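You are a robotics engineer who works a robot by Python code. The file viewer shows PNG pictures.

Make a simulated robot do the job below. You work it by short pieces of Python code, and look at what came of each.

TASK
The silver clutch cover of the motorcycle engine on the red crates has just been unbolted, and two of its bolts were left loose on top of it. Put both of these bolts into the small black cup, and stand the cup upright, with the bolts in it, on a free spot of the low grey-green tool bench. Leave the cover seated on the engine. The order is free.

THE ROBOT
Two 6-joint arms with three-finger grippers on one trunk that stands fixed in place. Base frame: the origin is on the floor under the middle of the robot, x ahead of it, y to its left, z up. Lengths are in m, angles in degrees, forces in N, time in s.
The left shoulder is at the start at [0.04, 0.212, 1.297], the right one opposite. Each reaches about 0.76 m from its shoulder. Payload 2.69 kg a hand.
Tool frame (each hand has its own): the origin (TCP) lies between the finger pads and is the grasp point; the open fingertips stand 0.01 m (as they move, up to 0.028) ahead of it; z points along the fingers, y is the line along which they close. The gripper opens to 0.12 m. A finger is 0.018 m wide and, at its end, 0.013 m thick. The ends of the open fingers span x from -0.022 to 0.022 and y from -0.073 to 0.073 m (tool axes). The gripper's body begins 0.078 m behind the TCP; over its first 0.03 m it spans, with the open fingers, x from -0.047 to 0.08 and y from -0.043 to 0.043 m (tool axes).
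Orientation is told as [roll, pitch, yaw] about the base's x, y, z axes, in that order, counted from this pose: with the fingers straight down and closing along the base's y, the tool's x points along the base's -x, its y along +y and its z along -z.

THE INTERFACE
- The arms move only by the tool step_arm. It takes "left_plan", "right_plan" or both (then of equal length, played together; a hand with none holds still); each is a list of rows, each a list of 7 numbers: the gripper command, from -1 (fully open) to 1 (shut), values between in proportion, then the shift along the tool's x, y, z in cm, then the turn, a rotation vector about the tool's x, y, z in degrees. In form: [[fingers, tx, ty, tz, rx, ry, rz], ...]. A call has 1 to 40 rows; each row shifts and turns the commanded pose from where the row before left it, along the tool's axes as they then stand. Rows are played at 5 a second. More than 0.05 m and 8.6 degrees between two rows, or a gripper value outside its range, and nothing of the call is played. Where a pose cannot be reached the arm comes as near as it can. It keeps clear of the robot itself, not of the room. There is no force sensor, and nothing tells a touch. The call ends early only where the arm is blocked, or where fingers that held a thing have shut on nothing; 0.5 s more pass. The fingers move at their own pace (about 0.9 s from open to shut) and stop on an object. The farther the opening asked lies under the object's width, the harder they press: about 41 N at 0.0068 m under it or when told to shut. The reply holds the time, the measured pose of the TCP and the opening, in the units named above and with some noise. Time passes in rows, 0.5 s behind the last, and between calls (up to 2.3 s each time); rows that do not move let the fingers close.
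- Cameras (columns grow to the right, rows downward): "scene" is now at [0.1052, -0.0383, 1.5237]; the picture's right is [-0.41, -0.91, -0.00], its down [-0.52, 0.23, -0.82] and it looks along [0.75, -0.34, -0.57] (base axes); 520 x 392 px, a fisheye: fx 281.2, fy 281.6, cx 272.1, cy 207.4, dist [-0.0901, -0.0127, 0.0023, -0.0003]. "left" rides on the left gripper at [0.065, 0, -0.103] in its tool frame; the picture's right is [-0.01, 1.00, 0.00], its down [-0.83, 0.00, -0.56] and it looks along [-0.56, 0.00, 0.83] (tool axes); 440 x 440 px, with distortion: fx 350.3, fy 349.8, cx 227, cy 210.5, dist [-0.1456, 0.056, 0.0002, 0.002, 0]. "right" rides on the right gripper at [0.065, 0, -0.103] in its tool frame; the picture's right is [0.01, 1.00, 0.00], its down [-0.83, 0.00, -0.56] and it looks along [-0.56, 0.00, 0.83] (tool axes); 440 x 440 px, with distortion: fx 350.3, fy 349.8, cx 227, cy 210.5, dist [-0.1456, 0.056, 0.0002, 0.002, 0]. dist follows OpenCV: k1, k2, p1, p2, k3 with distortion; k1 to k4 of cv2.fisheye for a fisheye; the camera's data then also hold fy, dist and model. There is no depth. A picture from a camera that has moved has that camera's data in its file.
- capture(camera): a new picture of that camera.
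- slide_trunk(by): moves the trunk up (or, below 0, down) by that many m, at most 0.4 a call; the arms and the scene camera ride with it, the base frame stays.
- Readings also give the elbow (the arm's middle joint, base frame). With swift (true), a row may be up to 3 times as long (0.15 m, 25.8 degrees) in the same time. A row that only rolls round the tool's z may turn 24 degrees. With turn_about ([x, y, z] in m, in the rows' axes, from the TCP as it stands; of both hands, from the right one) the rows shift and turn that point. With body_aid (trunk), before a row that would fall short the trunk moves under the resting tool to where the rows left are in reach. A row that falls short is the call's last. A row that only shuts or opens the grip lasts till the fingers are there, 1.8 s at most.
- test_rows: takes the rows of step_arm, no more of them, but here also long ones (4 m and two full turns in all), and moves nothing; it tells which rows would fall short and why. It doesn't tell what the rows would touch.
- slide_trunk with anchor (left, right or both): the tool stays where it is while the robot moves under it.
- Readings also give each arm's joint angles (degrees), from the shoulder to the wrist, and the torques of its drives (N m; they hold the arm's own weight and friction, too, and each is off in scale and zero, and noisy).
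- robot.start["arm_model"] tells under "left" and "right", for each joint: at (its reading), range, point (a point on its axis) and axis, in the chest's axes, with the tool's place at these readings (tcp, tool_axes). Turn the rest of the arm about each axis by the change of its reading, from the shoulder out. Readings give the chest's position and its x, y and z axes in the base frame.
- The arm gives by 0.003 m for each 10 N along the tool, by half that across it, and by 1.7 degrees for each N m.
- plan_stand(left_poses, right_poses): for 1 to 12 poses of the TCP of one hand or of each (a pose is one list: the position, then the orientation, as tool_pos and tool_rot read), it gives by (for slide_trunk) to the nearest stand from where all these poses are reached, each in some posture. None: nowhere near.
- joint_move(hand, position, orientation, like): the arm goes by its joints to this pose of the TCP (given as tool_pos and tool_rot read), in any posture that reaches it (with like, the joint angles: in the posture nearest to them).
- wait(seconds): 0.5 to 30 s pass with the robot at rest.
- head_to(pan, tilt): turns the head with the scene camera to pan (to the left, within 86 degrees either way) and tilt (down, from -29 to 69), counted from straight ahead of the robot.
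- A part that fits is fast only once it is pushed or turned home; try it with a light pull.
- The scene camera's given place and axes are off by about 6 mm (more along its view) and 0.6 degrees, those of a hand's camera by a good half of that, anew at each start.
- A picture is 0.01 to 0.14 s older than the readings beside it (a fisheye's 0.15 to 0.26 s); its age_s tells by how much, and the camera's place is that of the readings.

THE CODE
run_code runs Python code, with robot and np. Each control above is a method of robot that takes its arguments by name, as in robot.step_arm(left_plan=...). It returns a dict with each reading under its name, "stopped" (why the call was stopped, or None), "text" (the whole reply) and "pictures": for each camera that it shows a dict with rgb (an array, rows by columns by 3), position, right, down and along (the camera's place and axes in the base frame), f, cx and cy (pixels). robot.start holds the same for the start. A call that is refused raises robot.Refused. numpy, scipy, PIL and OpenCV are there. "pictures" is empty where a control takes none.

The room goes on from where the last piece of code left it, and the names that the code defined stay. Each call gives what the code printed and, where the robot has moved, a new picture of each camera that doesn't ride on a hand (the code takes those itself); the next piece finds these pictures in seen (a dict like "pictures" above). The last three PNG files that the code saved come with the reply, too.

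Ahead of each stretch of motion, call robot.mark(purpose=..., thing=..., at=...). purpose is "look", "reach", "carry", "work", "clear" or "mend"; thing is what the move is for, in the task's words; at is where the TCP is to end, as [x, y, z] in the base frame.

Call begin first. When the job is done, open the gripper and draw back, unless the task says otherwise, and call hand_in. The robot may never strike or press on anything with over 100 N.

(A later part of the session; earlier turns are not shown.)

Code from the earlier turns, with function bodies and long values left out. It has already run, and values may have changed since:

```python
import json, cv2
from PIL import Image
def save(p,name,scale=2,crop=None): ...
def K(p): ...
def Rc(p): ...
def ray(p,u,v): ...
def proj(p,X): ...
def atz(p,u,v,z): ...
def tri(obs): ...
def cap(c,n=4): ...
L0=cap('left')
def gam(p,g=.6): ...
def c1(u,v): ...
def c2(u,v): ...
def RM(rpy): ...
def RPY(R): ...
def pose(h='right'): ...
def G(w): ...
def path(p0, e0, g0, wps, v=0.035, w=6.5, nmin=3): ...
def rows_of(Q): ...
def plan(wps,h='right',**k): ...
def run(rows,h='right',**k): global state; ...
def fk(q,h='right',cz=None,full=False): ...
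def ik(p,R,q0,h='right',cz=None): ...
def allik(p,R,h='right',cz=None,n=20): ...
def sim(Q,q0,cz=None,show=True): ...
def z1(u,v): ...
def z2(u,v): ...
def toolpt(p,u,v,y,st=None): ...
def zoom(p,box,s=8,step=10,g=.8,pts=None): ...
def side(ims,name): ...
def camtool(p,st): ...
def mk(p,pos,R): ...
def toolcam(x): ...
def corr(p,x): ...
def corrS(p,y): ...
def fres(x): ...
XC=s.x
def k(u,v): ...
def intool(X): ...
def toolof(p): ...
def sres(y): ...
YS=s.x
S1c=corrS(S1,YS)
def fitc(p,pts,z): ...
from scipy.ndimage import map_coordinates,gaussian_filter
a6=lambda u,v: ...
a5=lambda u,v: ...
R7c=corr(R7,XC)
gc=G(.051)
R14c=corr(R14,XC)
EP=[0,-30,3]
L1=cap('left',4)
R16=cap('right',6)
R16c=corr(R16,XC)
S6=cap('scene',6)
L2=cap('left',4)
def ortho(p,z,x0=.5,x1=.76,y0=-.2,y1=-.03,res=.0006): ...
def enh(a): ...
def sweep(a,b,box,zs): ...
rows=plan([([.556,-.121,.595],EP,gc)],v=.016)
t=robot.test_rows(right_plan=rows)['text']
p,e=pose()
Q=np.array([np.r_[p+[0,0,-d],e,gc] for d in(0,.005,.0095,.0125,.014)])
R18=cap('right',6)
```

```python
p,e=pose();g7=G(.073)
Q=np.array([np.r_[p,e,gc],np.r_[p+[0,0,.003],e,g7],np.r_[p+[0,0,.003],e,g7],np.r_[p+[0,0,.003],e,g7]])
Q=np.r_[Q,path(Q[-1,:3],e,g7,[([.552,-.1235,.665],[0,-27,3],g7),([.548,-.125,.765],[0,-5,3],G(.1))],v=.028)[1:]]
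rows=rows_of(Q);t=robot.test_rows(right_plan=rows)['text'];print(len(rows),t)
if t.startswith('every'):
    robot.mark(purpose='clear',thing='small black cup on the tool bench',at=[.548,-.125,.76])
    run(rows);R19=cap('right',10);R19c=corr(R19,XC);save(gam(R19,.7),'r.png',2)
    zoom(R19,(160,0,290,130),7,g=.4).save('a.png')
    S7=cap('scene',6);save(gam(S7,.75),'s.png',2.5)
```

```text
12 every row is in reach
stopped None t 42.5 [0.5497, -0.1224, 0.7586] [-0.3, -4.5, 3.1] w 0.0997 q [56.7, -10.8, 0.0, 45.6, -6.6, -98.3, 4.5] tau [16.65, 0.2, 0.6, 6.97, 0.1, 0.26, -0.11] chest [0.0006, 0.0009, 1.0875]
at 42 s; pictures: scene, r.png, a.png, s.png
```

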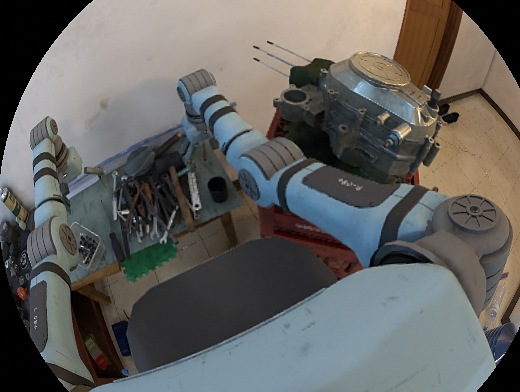

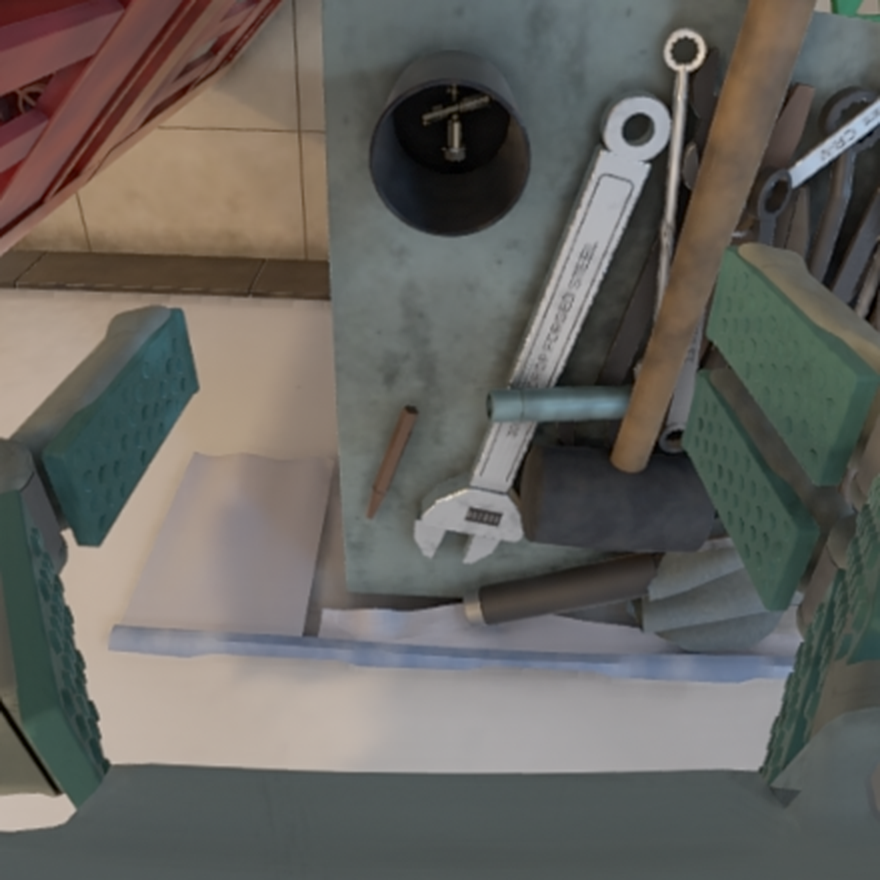

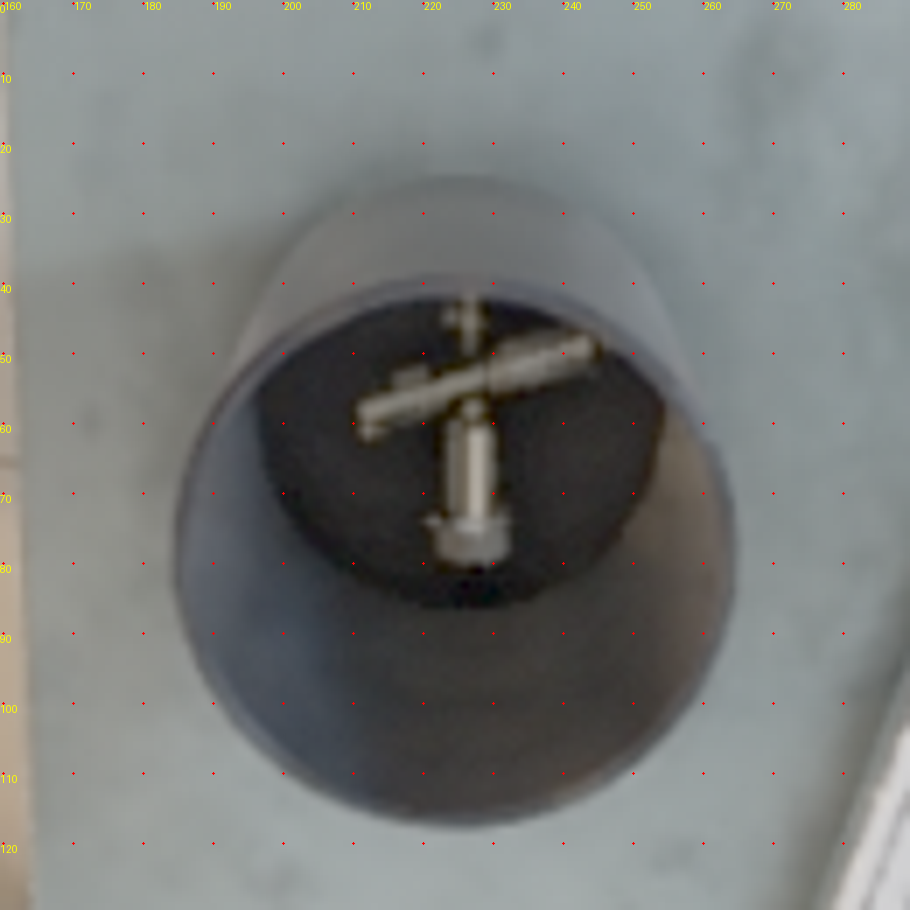

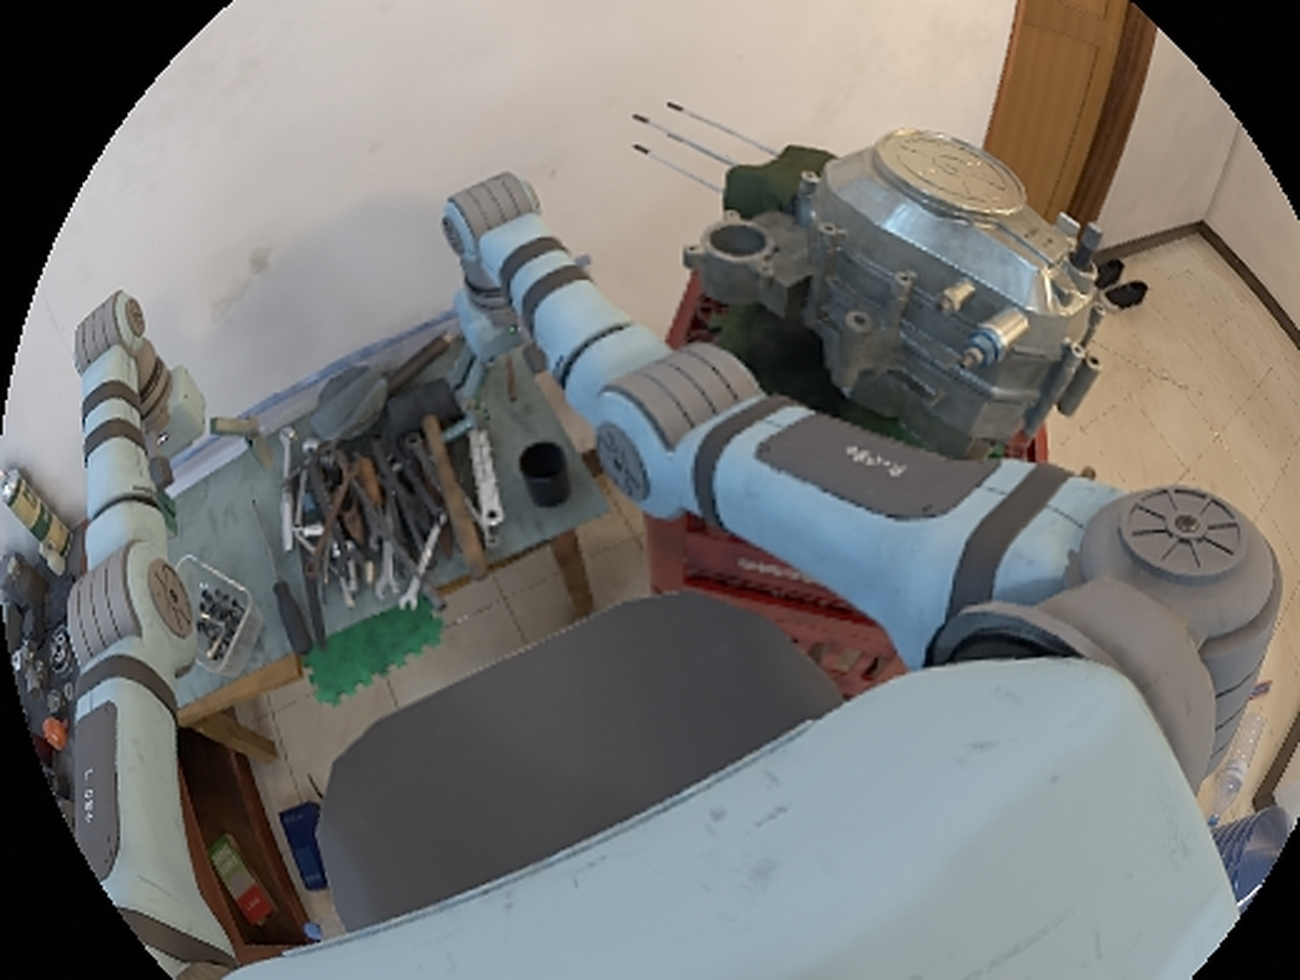

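Request:
hand_in()

```text
Handed in.
```

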